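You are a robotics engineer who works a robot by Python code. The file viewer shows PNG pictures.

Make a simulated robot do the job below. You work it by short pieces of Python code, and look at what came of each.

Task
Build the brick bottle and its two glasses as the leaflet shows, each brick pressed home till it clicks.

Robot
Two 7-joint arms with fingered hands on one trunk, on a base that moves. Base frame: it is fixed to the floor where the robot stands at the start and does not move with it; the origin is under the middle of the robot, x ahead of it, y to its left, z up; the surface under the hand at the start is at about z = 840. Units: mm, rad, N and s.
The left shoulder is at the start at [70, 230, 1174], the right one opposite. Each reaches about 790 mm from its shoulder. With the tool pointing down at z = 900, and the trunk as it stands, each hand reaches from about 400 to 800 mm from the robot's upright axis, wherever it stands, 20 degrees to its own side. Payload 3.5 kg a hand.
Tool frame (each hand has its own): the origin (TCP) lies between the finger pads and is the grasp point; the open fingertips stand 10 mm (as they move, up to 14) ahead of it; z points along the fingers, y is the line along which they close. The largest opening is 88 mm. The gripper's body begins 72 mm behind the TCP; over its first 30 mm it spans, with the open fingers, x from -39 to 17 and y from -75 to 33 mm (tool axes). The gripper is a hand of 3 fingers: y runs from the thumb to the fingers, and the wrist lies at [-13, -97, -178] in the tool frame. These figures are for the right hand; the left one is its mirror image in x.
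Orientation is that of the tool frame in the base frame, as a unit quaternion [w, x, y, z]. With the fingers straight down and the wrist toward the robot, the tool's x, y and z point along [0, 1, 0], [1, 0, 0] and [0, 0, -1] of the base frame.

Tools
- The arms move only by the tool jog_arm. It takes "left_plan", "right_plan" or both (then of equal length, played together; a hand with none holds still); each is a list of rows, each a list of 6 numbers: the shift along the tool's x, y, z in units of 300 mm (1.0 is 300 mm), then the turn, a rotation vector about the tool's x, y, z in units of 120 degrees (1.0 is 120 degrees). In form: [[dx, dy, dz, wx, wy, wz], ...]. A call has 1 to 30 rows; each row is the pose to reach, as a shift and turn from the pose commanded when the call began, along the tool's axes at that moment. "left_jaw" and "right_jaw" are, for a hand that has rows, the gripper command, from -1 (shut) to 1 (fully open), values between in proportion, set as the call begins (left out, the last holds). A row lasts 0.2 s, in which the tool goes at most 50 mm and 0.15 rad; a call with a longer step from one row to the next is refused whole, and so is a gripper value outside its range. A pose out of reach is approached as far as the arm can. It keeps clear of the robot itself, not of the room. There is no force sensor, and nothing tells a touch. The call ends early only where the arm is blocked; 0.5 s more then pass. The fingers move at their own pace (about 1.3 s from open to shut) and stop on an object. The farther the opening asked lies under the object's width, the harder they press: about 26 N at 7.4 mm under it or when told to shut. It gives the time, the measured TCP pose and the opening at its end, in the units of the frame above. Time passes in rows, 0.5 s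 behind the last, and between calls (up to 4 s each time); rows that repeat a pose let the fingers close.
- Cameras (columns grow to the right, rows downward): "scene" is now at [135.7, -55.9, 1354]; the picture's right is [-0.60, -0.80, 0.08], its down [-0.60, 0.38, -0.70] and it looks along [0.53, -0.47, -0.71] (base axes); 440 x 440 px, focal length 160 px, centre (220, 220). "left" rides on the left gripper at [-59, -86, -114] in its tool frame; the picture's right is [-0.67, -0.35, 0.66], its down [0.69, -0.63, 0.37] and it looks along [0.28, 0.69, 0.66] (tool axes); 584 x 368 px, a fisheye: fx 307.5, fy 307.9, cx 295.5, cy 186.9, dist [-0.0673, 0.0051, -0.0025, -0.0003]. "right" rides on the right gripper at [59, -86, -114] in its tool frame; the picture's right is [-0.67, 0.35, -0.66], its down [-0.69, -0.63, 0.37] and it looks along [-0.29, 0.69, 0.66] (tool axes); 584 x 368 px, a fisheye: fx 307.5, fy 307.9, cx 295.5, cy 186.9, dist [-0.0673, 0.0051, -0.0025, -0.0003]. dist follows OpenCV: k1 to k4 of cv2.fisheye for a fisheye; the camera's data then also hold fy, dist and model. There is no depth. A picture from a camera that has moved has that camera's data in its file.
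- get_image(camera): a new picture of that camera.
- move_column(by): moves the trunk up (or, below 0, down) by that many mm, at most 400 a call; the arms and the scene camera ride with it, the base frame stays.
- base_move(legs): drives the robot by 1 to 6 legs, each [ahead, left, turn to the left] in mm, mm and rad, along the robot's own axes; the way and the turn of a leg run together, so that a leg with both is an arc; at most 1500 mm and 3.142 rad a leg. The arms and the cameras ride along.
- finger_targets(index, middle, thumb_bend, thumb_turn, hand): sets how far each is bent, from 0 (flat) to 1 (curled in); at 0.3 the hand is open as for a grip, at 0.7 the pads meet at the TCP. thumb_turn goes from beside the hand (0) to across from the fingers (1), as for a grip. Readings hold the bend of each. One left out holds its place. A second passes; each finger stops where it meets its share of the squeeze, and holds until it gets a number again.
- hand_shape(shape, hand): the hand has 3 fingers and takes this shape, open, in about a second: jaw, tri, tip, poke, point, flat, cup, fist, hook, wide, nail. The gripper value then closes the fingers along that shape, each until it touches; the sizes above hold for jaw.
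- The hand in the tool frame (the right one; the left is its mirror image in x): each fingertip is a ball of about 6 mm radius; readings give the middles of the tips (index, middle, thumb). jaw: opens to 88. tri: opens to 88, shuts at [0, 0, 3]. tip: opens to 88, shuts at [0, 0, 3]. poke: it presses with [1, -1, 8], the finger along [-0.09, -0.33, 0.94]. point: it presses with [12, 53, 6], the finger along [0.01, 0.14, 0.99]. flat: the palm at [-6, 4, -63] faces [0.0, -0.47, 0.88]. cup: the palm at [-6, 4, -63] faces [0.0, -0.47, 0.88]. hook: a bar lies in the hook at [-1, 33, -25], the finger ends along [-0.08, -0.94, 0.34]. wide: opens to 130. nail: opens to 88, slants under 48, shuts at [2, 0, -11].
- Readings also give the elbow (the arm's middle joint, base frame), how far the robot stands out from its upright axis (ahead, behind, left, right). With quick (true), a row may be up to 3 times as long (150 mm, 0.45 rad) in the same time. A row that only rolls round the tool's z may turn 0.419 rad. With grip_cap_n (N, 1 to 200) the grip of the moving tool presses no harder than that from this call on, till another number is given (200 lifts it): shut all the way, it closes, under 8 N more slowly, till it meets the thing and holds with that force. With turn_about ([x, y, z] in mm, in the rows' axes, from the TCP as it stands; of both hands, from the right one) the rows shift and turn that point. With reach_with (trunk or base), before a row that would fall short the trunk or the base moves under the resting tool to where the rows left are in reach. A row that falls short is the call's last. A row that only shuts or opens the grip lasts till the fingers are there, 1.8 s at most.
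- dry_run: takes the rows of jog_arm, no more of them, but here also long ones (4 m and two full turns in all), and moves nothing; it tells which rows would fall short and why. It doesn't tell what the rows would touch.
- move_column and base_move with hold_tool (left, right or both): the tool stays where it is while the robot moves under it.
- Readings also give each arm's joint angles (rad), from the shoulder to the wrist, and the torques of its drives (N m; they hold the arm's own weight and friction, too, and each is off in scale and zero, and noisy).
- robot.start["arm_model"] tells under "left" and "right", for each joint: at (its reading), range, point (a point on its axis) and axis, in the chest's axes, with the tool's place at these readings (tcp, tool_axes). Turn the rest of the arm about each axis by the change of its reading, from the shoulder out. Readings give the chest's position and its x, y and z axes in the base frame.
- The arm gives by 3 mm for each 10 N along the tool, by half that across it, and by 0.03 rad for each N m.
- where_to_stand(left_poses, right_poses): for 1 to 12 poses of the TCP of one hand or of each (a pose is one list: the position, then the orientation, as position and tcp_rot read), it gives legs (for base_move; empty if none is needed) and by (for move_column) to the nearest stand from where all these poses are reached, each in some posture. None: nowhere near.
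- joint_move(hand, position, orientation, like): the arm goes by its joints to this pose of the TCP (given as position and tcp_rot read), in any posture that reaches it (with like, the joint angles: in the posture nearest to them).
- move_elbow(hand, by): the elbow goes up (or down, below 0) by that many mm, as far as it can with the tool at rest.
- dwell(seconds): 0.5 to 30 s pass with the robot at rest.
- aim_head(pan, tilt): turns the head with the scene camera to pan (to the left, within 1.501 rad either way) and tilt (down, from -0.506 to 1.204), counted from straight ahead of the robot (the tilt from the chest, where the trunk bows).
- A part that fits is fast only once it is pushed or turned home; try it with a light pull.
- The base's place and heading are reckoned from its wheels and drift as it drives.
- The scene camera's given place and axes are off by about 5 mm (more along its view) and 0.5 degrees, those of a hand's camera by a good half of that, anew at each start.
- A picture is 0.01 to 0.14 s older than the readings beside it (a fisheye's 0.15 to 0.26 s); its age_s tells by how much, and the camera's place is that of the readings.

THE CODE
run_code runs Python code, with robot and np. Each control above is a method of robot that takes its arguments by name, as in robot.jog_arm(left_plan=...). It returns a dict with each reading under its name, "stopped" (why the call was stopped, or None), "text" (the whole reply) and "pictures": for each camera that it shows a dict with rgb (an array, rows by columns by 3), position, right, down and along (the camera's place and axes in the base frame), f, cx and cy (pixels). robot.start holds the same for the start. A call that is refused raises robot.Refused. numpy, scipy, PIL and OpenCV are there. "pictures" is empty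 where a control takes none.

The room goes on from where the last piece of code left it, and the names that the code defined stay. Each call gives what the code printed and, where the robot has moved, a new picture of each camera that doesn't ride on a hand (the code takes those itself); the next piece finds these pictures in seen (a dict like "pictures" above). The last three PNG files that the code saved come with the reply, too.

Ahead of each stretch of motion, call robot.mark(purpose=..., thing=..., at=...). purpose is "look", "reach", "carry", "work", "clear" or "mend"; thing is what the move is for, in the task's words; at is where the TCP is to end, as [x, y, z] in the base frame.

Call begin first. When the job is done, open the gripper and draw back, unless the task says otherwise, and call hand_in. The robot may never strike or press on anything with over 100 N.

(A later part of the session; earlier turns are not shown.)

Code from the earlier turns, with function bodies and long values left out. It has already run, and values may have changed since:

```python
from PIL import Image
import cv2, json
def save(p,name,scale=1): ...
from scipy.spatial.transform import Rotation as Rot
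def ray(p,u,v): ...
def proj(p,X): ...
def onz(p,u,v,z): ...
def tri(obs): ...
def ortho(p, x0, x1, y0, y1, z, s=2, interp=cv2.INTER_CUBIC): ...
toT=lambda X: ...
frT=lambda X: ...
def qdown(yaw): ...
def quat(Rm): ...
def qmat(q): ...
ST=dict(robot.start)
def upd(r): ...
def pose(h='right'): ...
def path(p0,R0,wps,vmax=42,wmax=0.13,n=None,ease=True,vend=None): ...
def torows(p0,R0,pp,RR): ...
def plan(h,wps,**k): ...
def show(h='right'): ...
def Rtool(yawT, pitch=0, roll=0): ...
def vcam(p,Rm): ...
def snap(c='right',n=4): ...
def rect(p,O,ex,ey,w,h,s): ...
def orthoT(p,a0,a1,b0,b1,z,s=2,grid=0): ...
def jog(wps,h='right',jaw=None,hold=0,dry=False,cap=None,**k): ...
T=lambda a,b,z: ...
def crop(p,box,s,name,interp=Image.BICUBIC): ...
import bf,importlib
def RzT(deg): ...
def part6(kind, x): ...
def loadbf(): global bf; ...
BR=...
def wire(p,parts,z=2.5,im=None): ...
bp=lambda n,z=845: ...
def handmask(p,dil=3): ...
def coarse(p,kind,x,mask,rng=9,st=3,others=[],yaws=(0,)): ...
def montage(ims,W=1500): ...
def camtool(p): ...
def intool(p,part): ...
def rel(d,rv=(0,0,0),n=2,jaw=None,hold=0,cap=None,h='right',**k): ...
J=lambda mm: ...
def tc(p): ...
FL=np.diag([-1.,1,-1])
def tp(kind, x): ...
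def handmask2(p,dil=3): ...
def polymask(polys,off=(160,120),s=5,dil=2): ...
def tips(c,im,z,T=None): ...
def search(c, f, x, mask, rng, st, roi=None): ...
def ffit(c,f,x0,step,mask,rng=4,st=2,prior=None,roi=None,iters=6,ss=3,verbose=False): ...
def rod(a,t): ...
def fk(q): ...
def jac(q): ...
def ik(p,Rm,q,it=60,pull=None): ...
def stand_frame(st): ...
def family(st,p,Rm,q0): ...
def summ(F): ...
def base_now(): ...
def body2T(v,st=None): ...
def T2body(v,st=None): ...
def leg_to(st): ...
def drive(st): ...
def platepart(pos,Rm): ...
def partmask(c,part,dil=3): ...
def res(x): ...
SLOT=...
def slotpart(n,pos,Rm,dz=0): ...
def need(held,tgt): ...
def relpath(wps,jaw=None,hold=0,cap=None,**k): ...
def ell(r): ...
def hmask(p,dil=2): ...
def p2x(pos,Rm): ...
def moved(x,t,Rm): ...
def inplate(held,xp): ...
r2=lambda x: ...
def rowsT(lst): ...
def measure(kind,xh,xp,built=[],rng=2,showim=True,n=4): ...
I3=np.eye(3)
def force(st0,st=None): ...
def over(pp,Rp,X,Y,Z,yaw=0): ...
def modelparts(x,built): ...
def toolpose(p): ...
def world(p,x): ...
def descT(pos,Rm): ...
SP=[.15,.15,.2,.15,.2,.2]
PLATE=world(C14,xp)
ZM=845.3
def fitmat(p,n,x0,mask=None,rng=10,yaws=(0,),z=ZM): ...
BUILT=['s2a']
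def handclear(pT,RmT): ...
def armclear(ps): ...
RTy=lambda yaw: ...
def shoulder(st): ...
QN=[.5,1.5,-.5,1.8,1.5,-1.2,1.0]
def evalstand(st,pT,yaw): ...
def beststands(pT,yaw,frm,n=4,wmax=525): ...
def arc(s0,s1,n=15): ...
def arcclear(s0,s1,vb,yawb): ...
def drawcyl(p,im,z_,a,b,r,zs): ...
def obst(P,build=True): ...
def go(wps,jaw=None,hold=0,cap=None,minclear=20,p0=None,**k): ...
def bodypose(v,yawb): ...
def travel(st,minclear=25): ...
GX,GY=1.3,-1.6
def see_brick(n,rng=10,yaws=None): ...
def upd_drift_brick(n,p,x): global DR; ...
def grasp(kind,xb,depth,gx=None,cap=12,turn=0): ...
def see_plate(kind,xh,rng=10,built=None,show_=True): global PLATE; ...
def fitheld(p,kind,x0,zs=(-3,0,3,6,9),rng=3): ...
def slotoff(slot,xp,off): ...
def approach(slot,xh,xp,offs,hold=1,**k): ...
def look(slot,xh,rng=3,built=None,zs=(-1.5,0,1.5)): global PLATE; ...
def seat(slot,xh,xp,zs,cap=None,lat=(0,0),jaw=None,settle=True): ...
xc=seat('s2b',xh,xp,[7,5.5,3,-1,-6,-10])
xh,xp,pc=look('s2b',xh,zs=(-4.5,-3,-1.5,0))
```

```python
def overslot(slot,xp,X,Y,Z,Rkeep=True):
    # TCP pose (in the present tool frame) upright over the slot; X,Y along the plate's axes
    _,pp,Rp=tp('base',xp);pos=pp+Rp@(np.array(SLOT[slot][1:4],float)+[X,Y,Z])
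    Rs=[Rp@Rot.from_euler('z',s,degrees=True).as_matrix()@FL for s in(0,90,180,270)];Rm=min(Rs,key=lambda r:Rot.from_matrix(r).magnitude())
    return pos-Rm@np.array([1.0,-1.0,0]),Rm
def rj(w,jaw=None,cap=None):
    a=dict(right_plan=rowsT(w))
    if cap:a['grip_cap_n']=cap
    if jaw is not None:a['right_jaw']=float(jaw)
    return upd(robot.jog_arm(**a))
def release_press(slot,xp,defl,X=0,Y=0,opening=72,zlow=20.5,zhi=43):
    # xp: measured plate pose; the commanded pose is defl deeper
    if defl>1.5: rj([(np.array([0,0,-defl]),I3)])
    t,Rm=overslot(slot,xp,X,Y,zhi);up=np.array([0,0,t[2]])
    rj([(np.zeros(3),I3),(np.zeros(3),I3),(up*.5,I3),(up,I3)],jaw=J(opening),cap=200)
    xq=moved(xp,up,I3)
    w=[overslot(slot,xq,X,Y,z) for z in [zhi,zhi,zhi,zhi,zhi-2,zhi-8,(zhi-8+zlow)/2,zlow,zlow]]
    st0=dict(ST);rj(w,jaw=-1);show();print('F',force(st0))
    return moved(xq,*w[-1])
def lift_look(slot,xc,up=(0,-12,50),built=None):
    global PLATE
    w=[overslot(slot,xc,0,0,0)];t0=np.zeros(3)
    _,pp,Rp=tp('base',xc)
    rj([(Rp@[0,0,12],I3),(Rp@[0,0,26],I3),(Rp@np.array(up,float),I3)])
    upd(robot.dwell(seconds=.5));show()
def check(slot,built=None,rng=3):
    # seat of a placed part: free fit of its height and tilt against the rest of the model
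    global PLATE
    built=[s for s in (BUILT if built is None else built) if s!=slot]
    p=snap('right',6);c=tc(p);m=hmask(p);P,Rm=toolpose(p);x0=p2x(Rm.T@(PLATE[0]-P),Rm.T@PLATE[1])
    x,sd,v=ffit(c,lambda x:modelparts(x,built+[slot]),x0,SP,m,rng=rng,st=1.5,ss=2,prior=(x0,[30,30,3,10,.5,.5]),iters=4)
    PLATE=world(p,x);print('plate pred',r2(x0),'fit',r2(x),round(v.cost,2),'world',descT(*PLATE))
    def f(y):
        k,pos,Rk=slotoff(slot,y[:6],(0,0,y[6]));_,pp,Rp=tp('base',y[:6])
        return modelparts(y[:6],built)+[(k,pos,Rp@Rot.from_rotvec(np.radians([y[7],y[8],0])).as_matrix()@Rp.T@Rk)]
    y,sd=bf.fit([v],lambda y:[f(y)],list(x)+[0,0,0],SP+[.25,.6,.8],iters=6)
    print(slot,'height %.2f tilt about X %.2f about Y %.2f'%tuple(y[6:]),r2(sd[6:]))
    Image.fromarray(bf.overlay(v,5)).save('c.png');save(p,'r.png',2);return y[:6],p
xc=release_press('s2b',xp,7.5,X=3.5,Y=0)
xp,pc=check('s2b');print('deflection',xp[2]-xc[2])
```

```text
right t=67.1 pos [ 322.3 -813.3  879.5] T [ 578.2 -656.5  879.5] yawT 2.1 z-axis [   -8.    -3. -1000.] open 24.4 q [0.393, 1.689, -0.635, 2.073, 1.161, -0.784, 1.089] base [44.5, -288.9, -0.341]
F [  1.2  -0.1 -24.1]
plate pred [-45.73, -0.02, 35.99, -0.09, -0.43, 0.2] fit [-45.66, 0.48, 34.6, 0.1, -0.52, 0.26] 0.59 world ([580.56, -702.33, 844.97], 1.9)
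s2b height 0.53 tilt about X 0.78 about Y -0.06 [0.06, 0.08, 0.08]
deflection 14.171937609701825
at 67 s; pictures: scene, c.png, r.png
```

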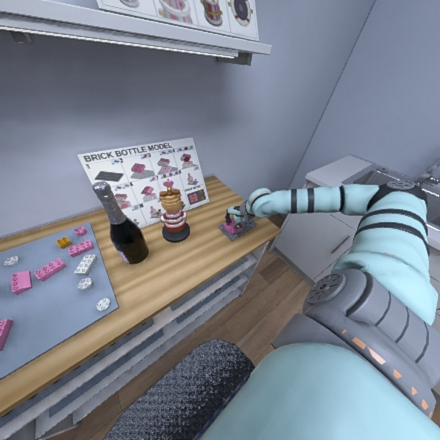

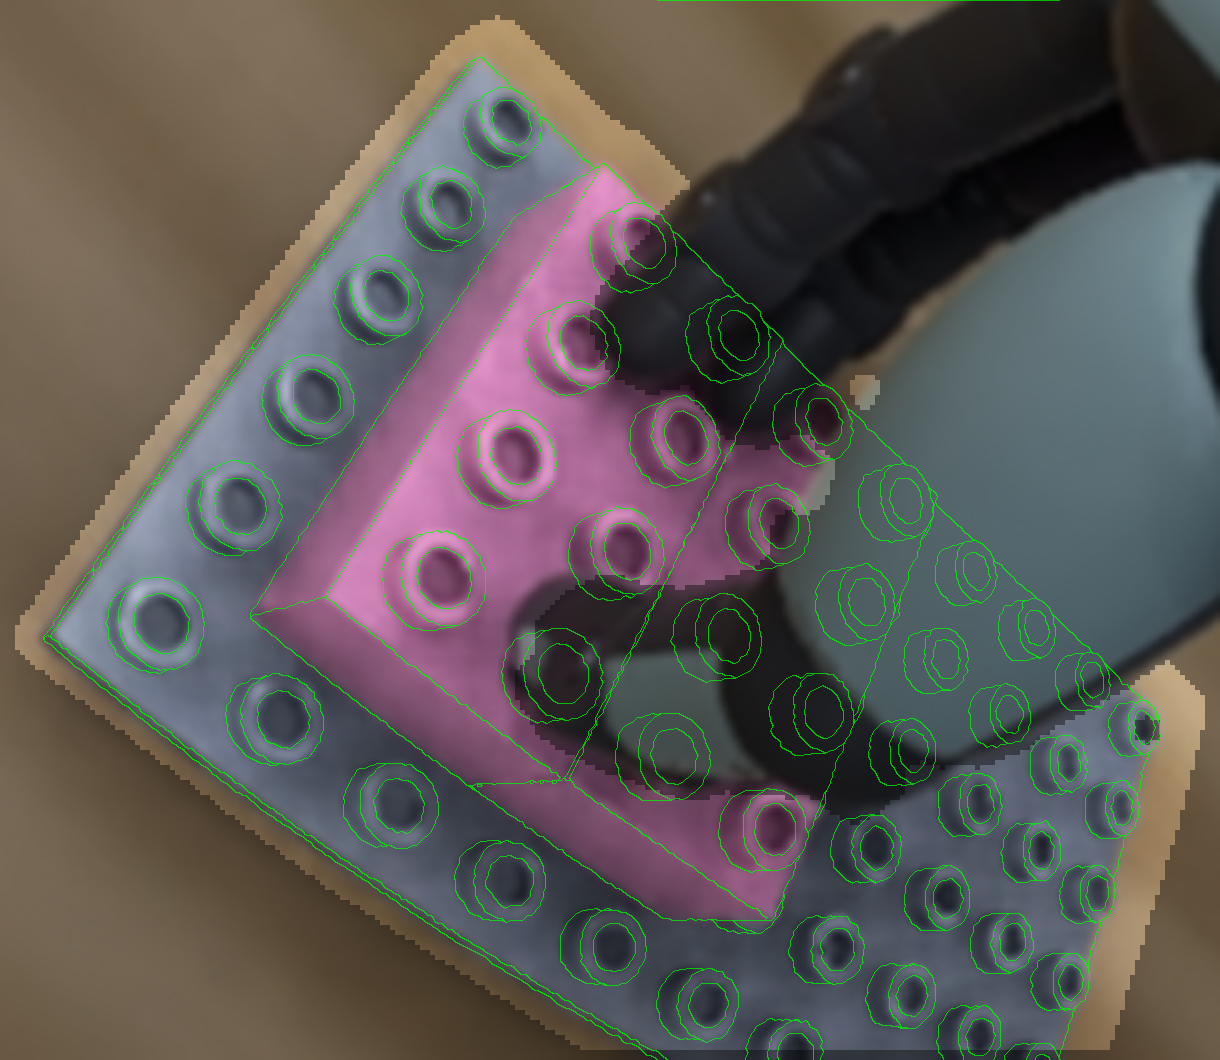

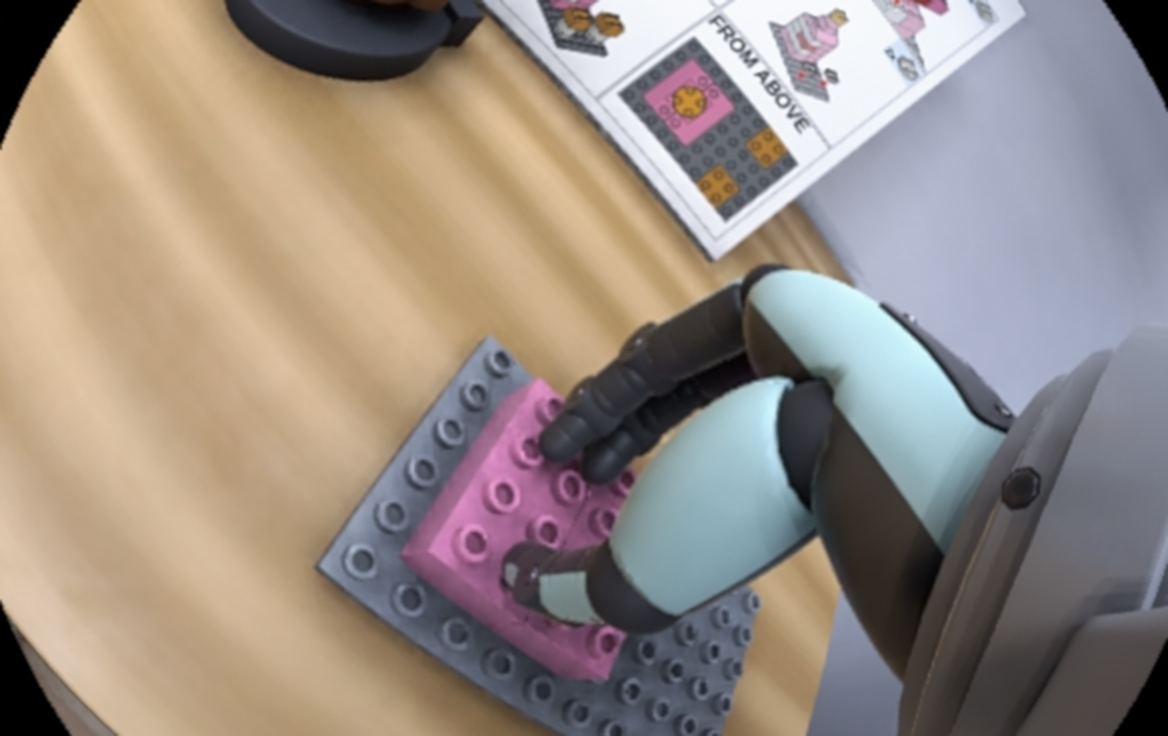

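```python
def repress(slot,xp,defl,X=0,Y=0,zlow=20.5,zhi=41,wait=0):
    # from a press: commanded pose is defl deeper than measured
    xq=np.array(xp,float);xq[2]-=defl
    cur=inplate(('22',np.array([1.0,-1,0]),FL),xq)[0]-SLOT[slot][1:4]
    L=[(cur[0],cur[1],(cur[2]+zhi)/2+4),(cur[0],cur[1],zhi)]+[((cur[0]+X)/2,(cur[1]+Y)/2,zhi+1)]+[(X,Y,zhi)]*(1+wait)+[(X,Y,zhi-8),(X,Y,(zhi-8+zlow)/2-1),(X,Y,zlow)]
    w=[overslot(slot,xq,*l) for l in L];st0=dict(ST);rj(w);upd(robot.dwell(seconds=.5));show();print(ST['right_joint torques'])
    return moved(xq,*w[-1])
xc=repress('s2b',xp,14.2,X=0.5,Y=9,wait=2)
xp,pc=check('s2b');print('deflection',xp[2]-xc[2])
```

```text
right t=69.9 pos [ 333.  -816.9  877.6] T [ 589.5 -656.3  877.6] yawT 1.9 z-axis [   21.    -5. -1000.] open 0.0 q [0.405, 1.655, -0.63, 2.046, 1.145, -0.784, 1.08] base [44.5, -288.9, -0.341]
[-3.33, 3.98, -3.63, -0.34, 1.05, -1.67, -0.09]
plate pred [-46.06, -12.49, 32.47, 0.18, 0.89, -0.06] fit [-46.13, -12.15, 33.9, 0.08, 1.12, -0.18] 0.53 world ([580.92, -702.38, 843.54], 2.0)
s2b height 0.03 tilt about X -0.10 about Y 0.06 [0.07, 0.07, 0.08]
deflection 13.433405372966892
at 70 s; pictures: scene, c.png, r.png
```

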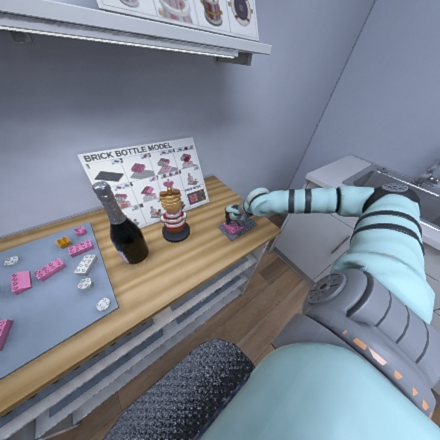

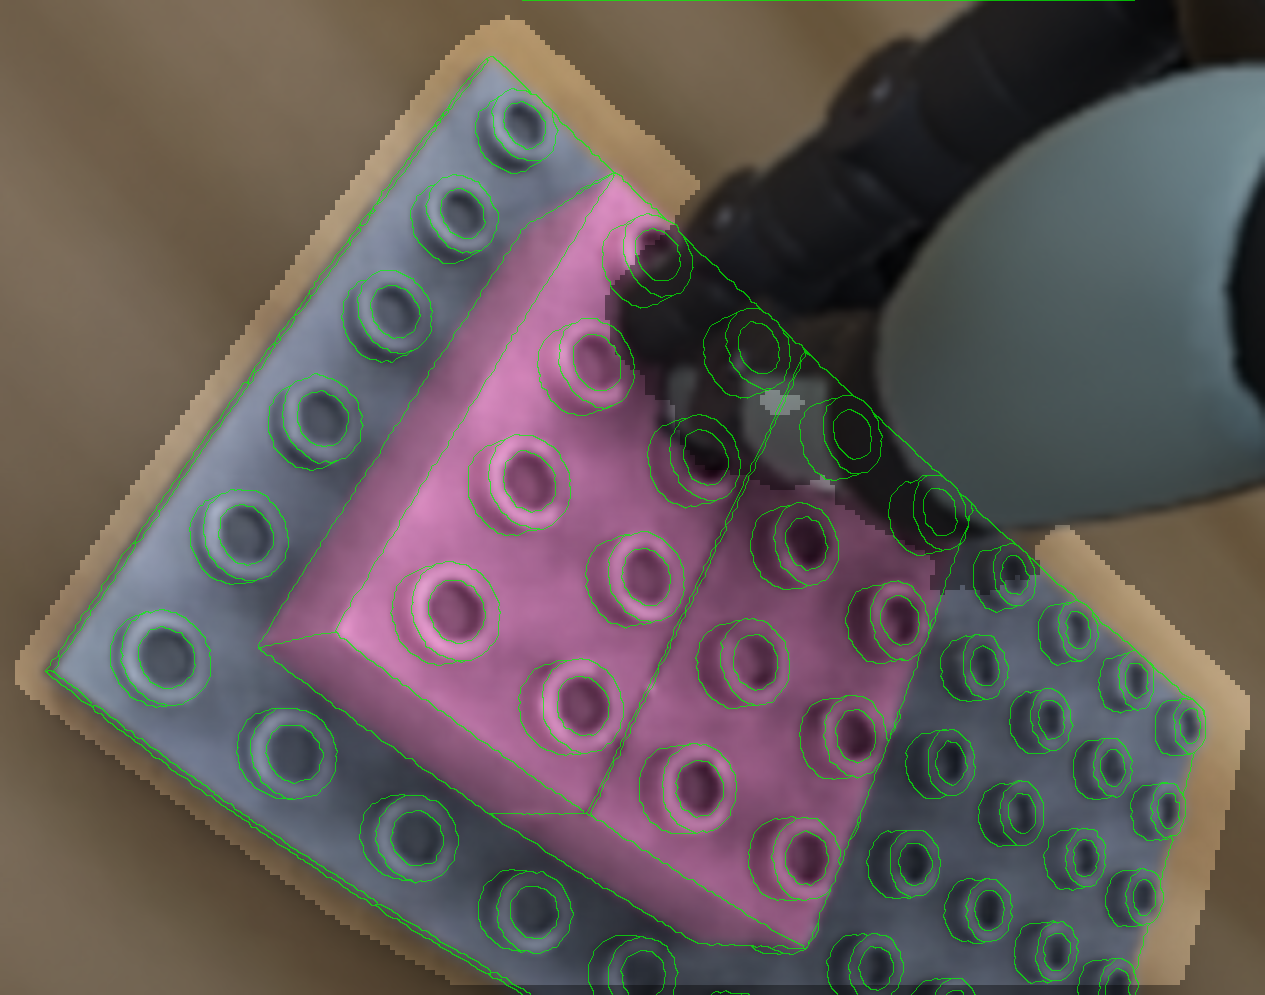

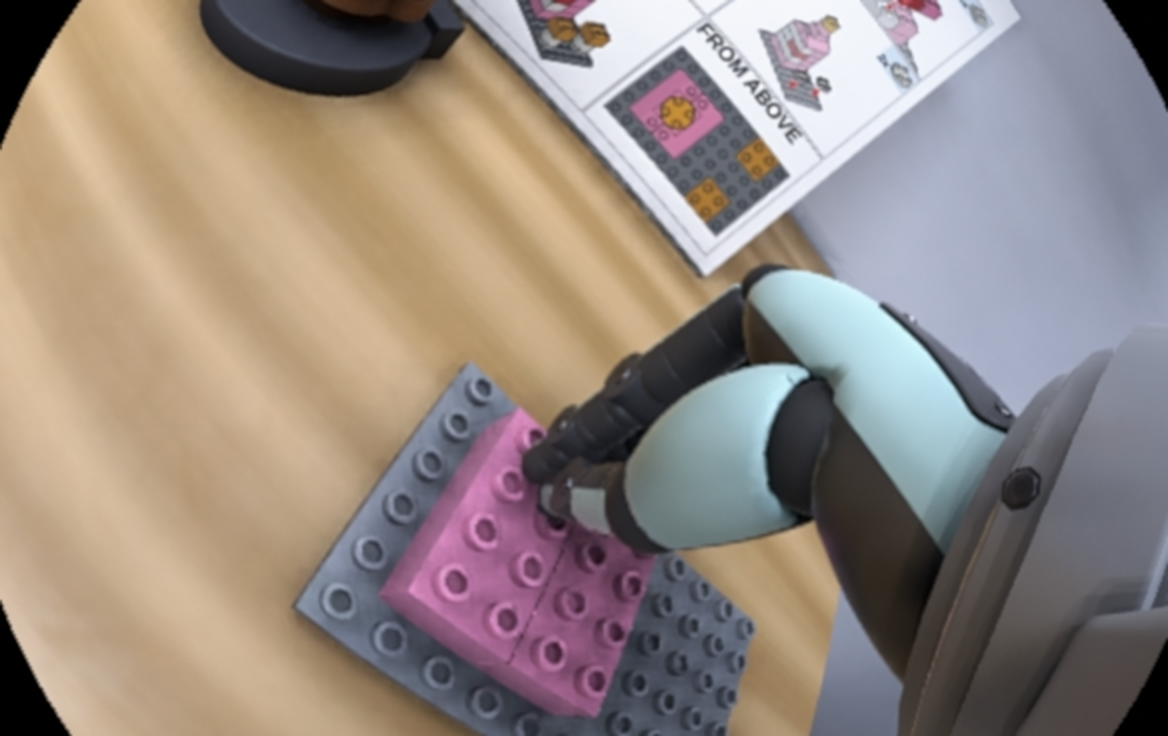

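```python
BUILT.append('s2b')
print(beststands([792,-155.5,862],3.3,base_now(),n=6))
print(beststands([710.6,-160,862],-35,base_now(),n=4))
```

```text
[]
[((150, -205, 0), 520, np.float64(0.49), 46, [1.4, 0.1, -1.1, 1.1, 1.3, -2.1, 2.5]), ((130, -180, 0), 521, np.float64(0.57), 54, [1.4, 0.2, -1.1, 1.1, 1.2, -2.1, 2.4]), ((130, -155, 0), 506, np.float64(0.6), 52, [1.3, 0.2, -1.0, 1.2, 1.2, -2.1, 2.4]), ((110, -155, 0), 523, np.float64(0.63), 63, [1.4, 0.2, -1.2, 1.1, 1.2, -2.0, 2.4])]
at 70 s; pictures: none, as the robot has not moved
```

```python
for st in [(150,0,0),(150,60,0),(150,120,0),(150,180,0),(130,60,15),(130,120,15)]:
    F=family(st,frT([792,-155.5,862]),Rtool(3.3),QN)
    print(st,np.linalg.norm((np.array([695,-174,0])-shoulder(st))[:2]).round(),[(round(f[2],2),round(armclear(f[1])),f[1][3].round().tolist()) for f in F[::8]])
print(handclear(np.array([792,-155.5,862]),RTy(3.3)))
```

```text
(150, 0, 0) 480.0 [(np.float64(1.05), 4, [470.0, -351.0, 1026.0]), (np.float64(0.65), 19, [441.0, -269.0, 947.0]), (np.float64(0.24), 36, [426.0, -161.0, 942.0]), (np.float64(1.12), 8, [478.0, -360.0, 1052.0]), (np.float64(0.88), 8, [502.0, -351.0, 1156.0]), (np.float64(0.19), 26, [514.0, -279.0, 1235.0])]
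(150, 60, 0) 476.0 [(np.float64(1.13), 13, [452.0, -325.0, 1028.0]), (np.float64(0.75), 24, [433.0, -241.0, 946.0]), (np.float64(0.32), 37, [431.0, -128.0, 939.0]), (np.float64(0.06), 37, [443.0, -47.0, 991.0]), (np.float64(1.12), 17, [468.0, -340.0, 1093.0]), (np.float64(0.65), 20, [491.0, -312.0, 1186.0])]
(150, 120, 0) 480.0 [(np.float64(1.16), 22, [435.0, -293.0, 1032.0]), (np.float64(0.84), 29, [426.0, -211.0, 950.0]), (np.float64(0.42), 37, [437.0, -98.0, 941.0]), (np.float64(0.17), 37, [459.0, -18.0, 993.0]), (np.float64(0.13), 37, [483.0, 16.0, 1073.0]), (np.float64(1.16), 22, [435.0, -293.0, 1032.0]), (np.float64(1.14), 29, [456.0, -304.0, 1129.0]), (np.float64(0.42), 36, [482.0, -263.0, 1209.0])]
(150, 180, 0) 490.0 [(np.float64(1.23), 29, [420.0, -253.0, 1038.0]), (np.float64(0.92), 35, [420.0, -177.0, 959.0]), (np.float64(0.52), 37, [444.0, -70.0, 948.0]), (np.float64(0.3), 37, [476.0, 6.0, 1000.0]), (np.float64(0.29), 37, [503.0, 35.0, 1081.0]), (np.float64(1.23), 29, [420.0, -253.0, 1038.0]), (np.float64(1.2), 35, [438.0, -264.0, 1128.0]), (np.float64(0.46), 37, [465.0, -230.0, 1201.0])]
(130, 60, 15) 438.0 [(np.float64(0.94), 11, [466.0, -345.0, 1049.0]), (np.float64(0.95), 18, [444.0, -272.0, 943.0]), (np.float64(0.57), 37, [442.0, -142.0, 909.0]), (np.float64(0.27), 37, [459.0, -36.0, 954.0]), (np.float64(0.19), 37, [484.0, 20.0, 1038.0]), (np.float64(0.94), 11, [466.0, -345.0, 1049.0]), (np.float64(0.92), 12, [489.0, -345.0, 1142.0]), (np.float64(0.5), 18, [510.0, -309.0, 1212.0])]
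(130, 120, 15) 445.0 [(np.float64(0.98), 22, [445.0, -311.0, 1062.0]), (np.float64(0.99), 24, [431.0, -245.0, 954.0]), (np.float64(0.67), 37, [445.0, -116.0, 913.0]), (np.float64(0.39), 37, [475.0, -10.0, 955.0]), (np.float64(0.33), 37, [508.0, 44.0, 1041.0]), (np.float64(0.98), 22, [445.0, -311.0, 1062.0]), (np.float64(0.96), 26, [466.0, -309.0, 1147.0]), (np.float64(0.55), 30, [488.0, -280.0, 1207.0])]
37.18316782407932
at 70 s; pictures: none, as the robot has not moved
```

```python
def obst(P,build=True):
    P=np.atleast_2d(P);d=[]
    def cyl(a,b,z0,z1,r): return np.hypot(np.maximum(np.hypot(P[:,0]-a,P[:,1]-b)-r,0),np.maximum(P[:,2]-z1,0))
    d+=[cyl(682,-301,840,950,46),cyl(682,-301,840,985,38),cyl(682,-301,840,1020,27),cyl(679,-301,840,1145,20),cyl(695,-461,840,870,58),cyl(695,-461,840,1095,50),993-P[:,0]]
    zz=np.clip(P[:,2]+.4*(P[:,0]-802-.53*(P[:,2]-840)),840,1105);da=np.maximum(802+.53*(zz-840)-P[:,0],0)
    d.append(np.sqrt(da**2+np.maximum(P[:,2]-zz,0)**2+np.maximum(np.abs(P[:,1]+487)-216,0)**2))
    return np.min(d,0)
def armclear(ps):
    P=np.concatenate([np.linspace(ps[1],ps[3],5),np.linspace(ps[3],ps[5],7)]);return float((obst(P)-47).min())
def armnow():
    _,_,ps,_=fk(np.array(ST['right_joint angles']));return round(armclear(toT(ps@np.array(ST['chest axes'])+ST['chest position'])))
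def leave(defl,vb,yawb,rise=25,via=[],jaw=None):
    p,Rm=pose();go([(p+[0,0,rise],Rm)]+via+[bodypose(vb,yawb)],p0=p-[0,0,defl],jaw=jaw)
def hover(n,yaw,via=[],opening=76,h=62):
    w=via+[(frT([BR[n][1]+DRM[0],BR[n][2]+DRM[1],ZM+h]),Rtool(yaw))]
    go(w,jaw=J(opening));upd(robot.dwell(seconds=.5));print('arm clear',armnow())
DRM=np.array([0,-6.])
def see_brick(n,rng=10):
    p=snap();c=tc(p);m=hmask(p);k=BR[n][0];P,Rm=toolpose(p)
    _,bpos,bR=part6(k,[BR[n][1]+DRM[0],BR[n][2]+DRM[1],ZM,BR[n][3],0,0]);x0=p2x(Rm.T@(bpos-P),Rm.T@bR)
    f=lambda x:[tp(k,list(x)+list(x0[4:]))]
    x,sd,v=ffit(c,f,x0[:4],[.25,.25,.35,.6],m,rng=rng,st=2.5,prior=(x0[:4],[30,30,1.5,20]))
    x=np.r_[x,x0[4:]];print(n,'pred',r2(x0),'fit',r2(x),r2(sd),round(v.cost,2));save(p,'r.png',2);Image.fromarray(bf.overlay(v,5)).save('c.png')
    DRM[:]=toT(world(p,x)[0])[:2]-BR[n][1:3];print('drift',DRM)
    return x,p
robot.mark(purpose='reach',thing='pink 2x4 brick',at=list(T(792,-158,862)))
PK=(150,140,0)
leave(13.4,[390,-320,935],3)
travel(PK)
hover('P3',3.3,via=[(T(660,-120,925),Rtool(3.3))],opening=46)
xb,pb=see_brick('P3')
```

```text
rows 6 clear 93 elbow [ 247.7 -789.6 1207.4]
right t=72.3 pos [ 304.7 -724.   935.5] T [ 531.5 -578.4  935.5] yawT 3.1 z-axis [  -13.     8. -1000.] open 0.0 q [0.473, 1.805, -0.552, 2.429, 1.227, -1.04, 1.433] base [44.5, -288.9, -0.341]
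leg [11.223, 396.835, -0.004] now [149.8 124.9  -0.4]
arc clear 36
rows 9 clear 50 elbow [ 436.8 -301.9 1067.8]
right t=77.7 pos [ 690.7 -420.3  905.5] T [ 792.1 -162.1  905.5] yawT 3.1 z-axis [    3.    -0. -1000.] open 44.8 q [1.04, 0.955, -0.74, 1.41, 1.286, -1.295, 0.913] base [183.1, 66.8, -0.352]
arm clear 38
P3 pred [0.59, -1.07, 60.99, 89.72, 0.26, -0.01] fit [0.45, -2.59, 61.12, 90.11, 0.26, -0.01] [0.06, 0.09, 0.16, 0.07] 0.81
drift [-1.5 -6.2]
at 78 s; pictures: scene, r.png, c.png
```

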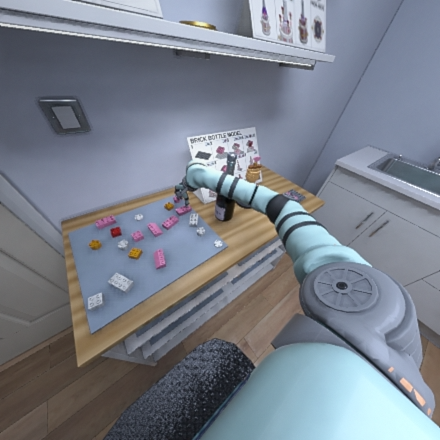

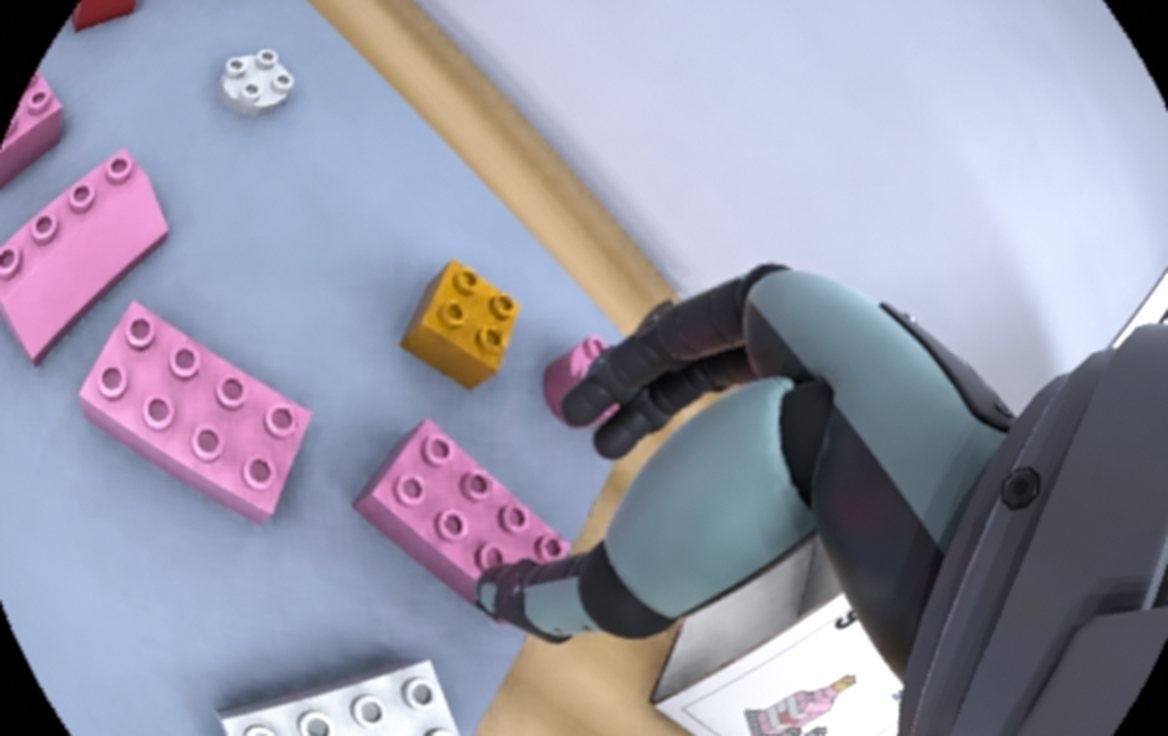

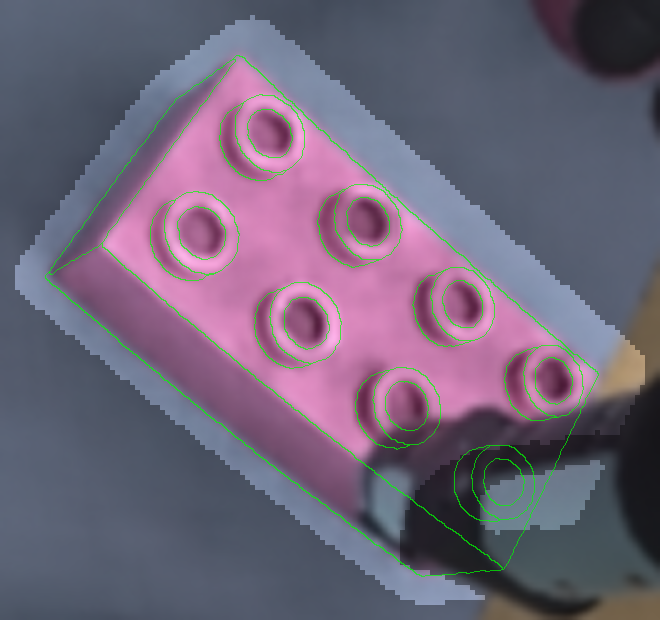

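```python
_hm0=hmask
def hmask(p,dil=2):
    m=_hm0(p,0).astype(np.uint8);c=tc(p);T3=np.array(p['st']['right_fingertips'],float)
    a=proj(c,T3[2]+[2,-2.5,4]);cols=m[235:345,305:318];ys=np.nonzero(cols.any(1))[0]
    yb=235+ys.max()-19 if len(ys) else 290
    if p['st']['right_opening']<12: yb=a[1]+5
    cv2.line(m,tuple(a.round().astype(int)),(311,int(yb)),1,27)
    return cv2.dilate(m,ell(dil))>0
def grasp(kind,xb,depth,ask,gx=None,turn=0,cap=200):
    tq,Rq=need(tp(kind,[GX if gx is None else gx,GY,depth,turn,0,0]),tp(kind,xb))
    relpath([(tq-Rq[:,2]*22,Rq),(tq,Rq)],vmax=25);z0=ST['right_position'][2]
    rel([0,0,0],n=1,jaw=J(ask),cap=cap);show();print('z before',z0,ST['right_fingertips'],ST['right_bend'])
    return np.array([GX if gx is None else gx,GY,depth,turn,0,0.])
xh=grasp('24',xb,16.5,25.5,turn=90)
upd(robot.dwell(seconds=.5));show()
pg=snap();xh,v=fitheld(pg,'24',xh,zs=(-1.5,0,1.5,3))
c=tc(pg);im=tips(c,wire(c,[tp('24',xh)],6),6);im=(255*(im/255.)**.7).astype(np.uint8)
Image.fromarray(im[160*6:340*6,190*6:380*6]).save('o.png');Image.fromarray(bf.overlay(v,5)).save('c.png')
```

```text
right t=81.2 pos [ 690.  -421.   864.6] T [ 791.7 -163.   864.6] yawT 3.1 z-axis [   -2.    -4. -1000.] open 26.4 q [0.988, 0.909, -0.759, 1.358, 1.203, -1.206, 0.878] base [183.2, 66.8, -0.352]
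z before 861.8 [[4.9, 16.9, 2.1], [-9.8, 18.4, 3.4], [0.8, -16.1, 2.0]] [0.61, 0.59, 0.58, 1.0]
right t=81.7 pos [ 690.  -421.   864.5] T [ 791.7 -163.   864.5] yawT 2.9 z-axis [   -0.    -3. -1000.] open 23.4 q [0.988, 0.909, -0.759, 1.358, 1.203, -1.204, 0.878] base [183.2, 66.8, -0.352]
held [1.82, -2.0, 18.01, 90.46, 0.15, 0.19] [0.08, 0.13, 0.12, 0.08, 0.14, 0.11] 0.64
at 82 s; pictures: scene, o.png, c.png
```

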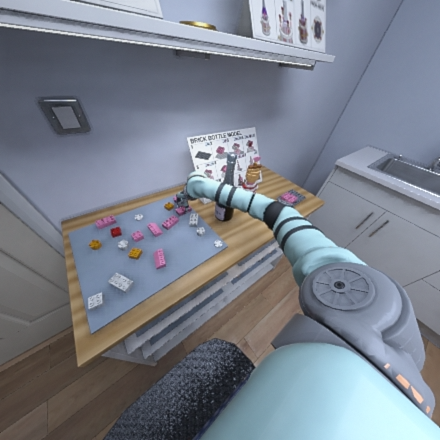

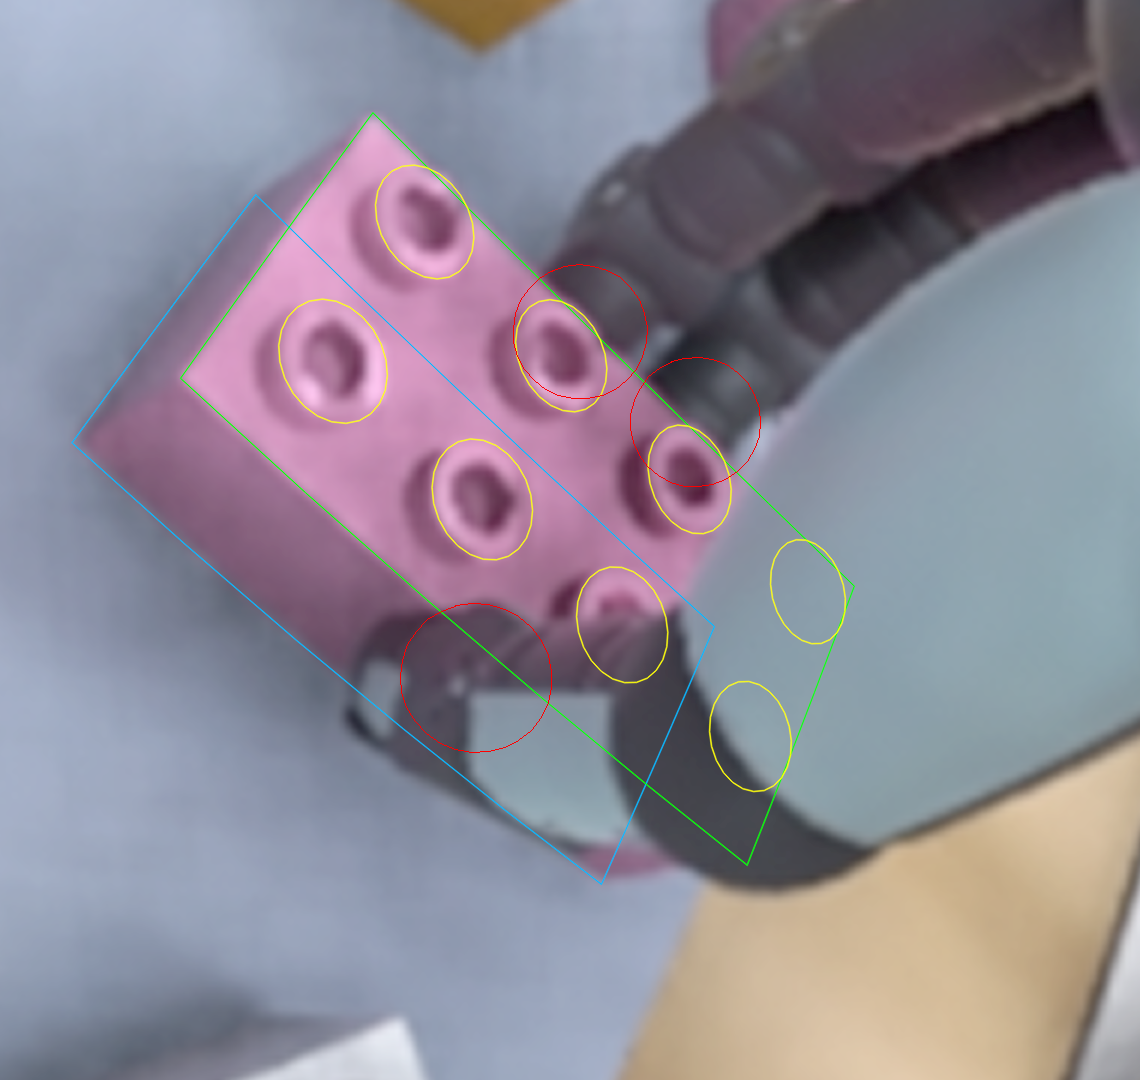

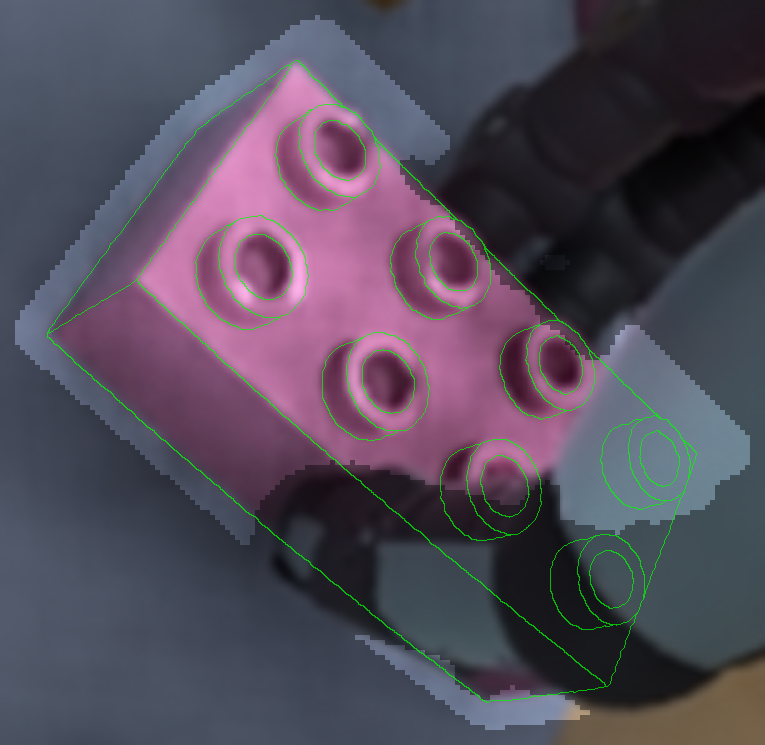

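```python
_hm1=hmask
def hmask(p,dil=2):
    m=_hm1(p,0).astype(np.uint8)
    if p['st']['right_opening']<12: P=[(400,185),(370,182),(345,190),(322,208),(312,230),(308,252),(325,275),(410,262)]
    else: P=[(400,188),(370,191),(345,204),(322,227),(306,253),(302,272),(315,298),(340,305),(410,262)]
    cv2.fillPoly(m,[np.array(P)],1)
    return cv2.dilate(m,ell(dil))>0
def see_plate(kind,xh,rng=8,built=None,zs=(-1.5,0,1.5,3,4.5,6)):
    global PLATE
    built=BUILT if built is None else built
    p=snap();c=tc(p);m=hmask(p);P,Rm=toolpose(p)
    x0=p2x(Rm.T@(PLATE[0]-P),Rm.T@PLATE[1]);ims=[]
    if kind:
        xh,vh=fitheld(p,kind,xh,zs=zs);m=m|partmask(c,tp(kind,xh));ims.append(bf.overlay(vh,4))
    x,sd,v=ffit(c,lambda x:modelparts(x,built),x0,SP,m,rng=rng,st=2,ss=2,prior=(x0,[30,30,1,10,.3,.3]),iters=4);print('plate pred',r2(x0),'fit',r2(x),r2(sd),round(v.cost,2))
    PLATE=world(p,x);print('world',descT(*PLATE))
    Image.fromarray(montage([bf.overlay(v,4)]+ims,1800)).save('c.png')
    return xh,x,p
def slotT(slot,z=0): return toT(PLATE[0]+PLATE[1]@(np.array(SLOT[slot][1:4],float)+[0,0,z]))
robot.mark(purpose='carry',thing='pink 2x4 brick',at=list(frT(slotT('s3p',18))))
p,Rm=pose();PS=(135,-275,0)
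go([(p+[0,0,45],Rm),(T(660,-130,935),Rtool(3)),(T(560,-185,940),Rtool(2)),bodypose([385,-385,940],2)])
travel(PS);upd(robot.dwell(seconds=.5));show()
del BR['P3']
xh,xp,pc=see_plate('24',xh)
```

```text
rows 11 clear 49 elbow [ 230.3 -379.1 1292.2]
right t=84.5 pos [ 412.2 -429.6  938.2] T [ 533.1 -265.   938.2] yawT 2.2 z-axis [   -4.     5. -1000.] open 24.9 q [0.291, 2.136, -0.611, 2.327, 1.082, -0.501, 1.302] base [183.2, 66.8, -0.352]
leg [-13.399, -399.843, 0.007] now [ 135.4 -272.7   -0.2]
arc clear 42
right t=88.0 pos [ 269.7 -797.7  939.1] T [ 523.5 -659.6  939.1] yawT 2.6 z-axis [   -5.     4. -1000.] open 24.9 q [0.293, 2.136, -0.611, 2.33, 1.082, -0.501, 1.304] base [35.3, -302.2, -0.348]
held [-1.73, -8.48, 16.88, 91.07, 2.98, -0.61] [0.35, 0.67, 0.82, 0.43, 0.59, 0.72] 1.24
plate pred [-45.28, 55.65, 95.48, 0.52, -0.2, -0.17] fit [-53.27, 52.94, 94.19, 0.49, -0.32, 0.03] [0.06, 0.08, 0.12, 0.04, 0.11, 0.08] 0.55
world ([578.57, -710.47, 844.85], 2.0)
at 88 s; pictures: scene, c.png
```

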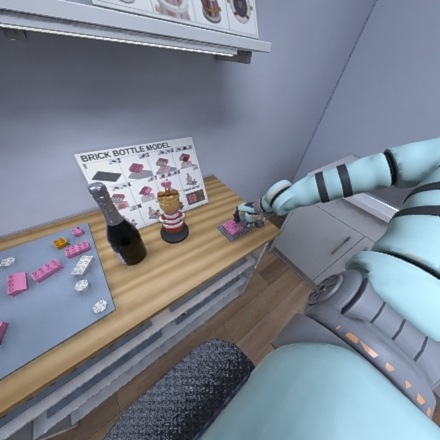

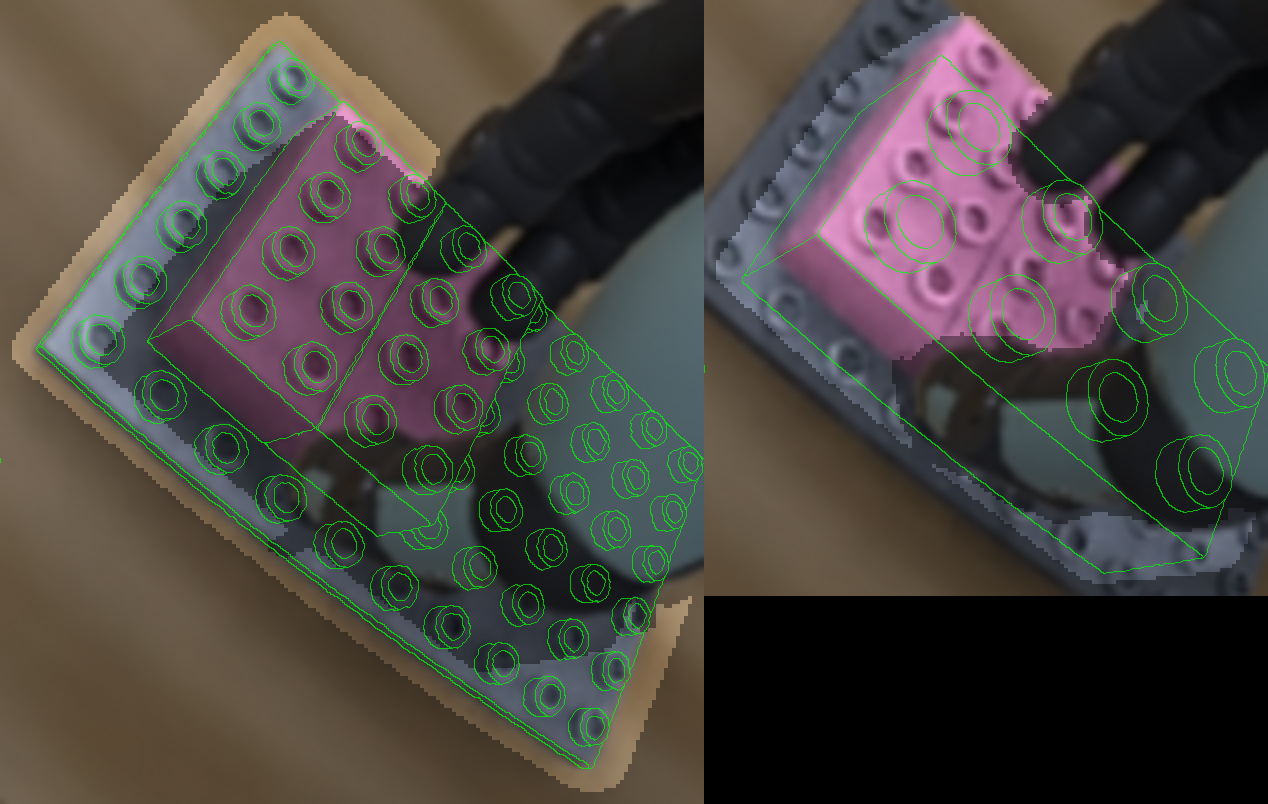

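```python
Sx=snap('scene',6);crop(Sx,(0,190,200,380),6,'c.png')
Lx=snap('left',4);save(Lx,'l.png',2.5)
Image.fromarray(orthoT(Lx,480,1000,-300,300,862,2.2,50)).save('o.png')
```

```text
at 88 s; pictures: c.png, l.png, o.png
```

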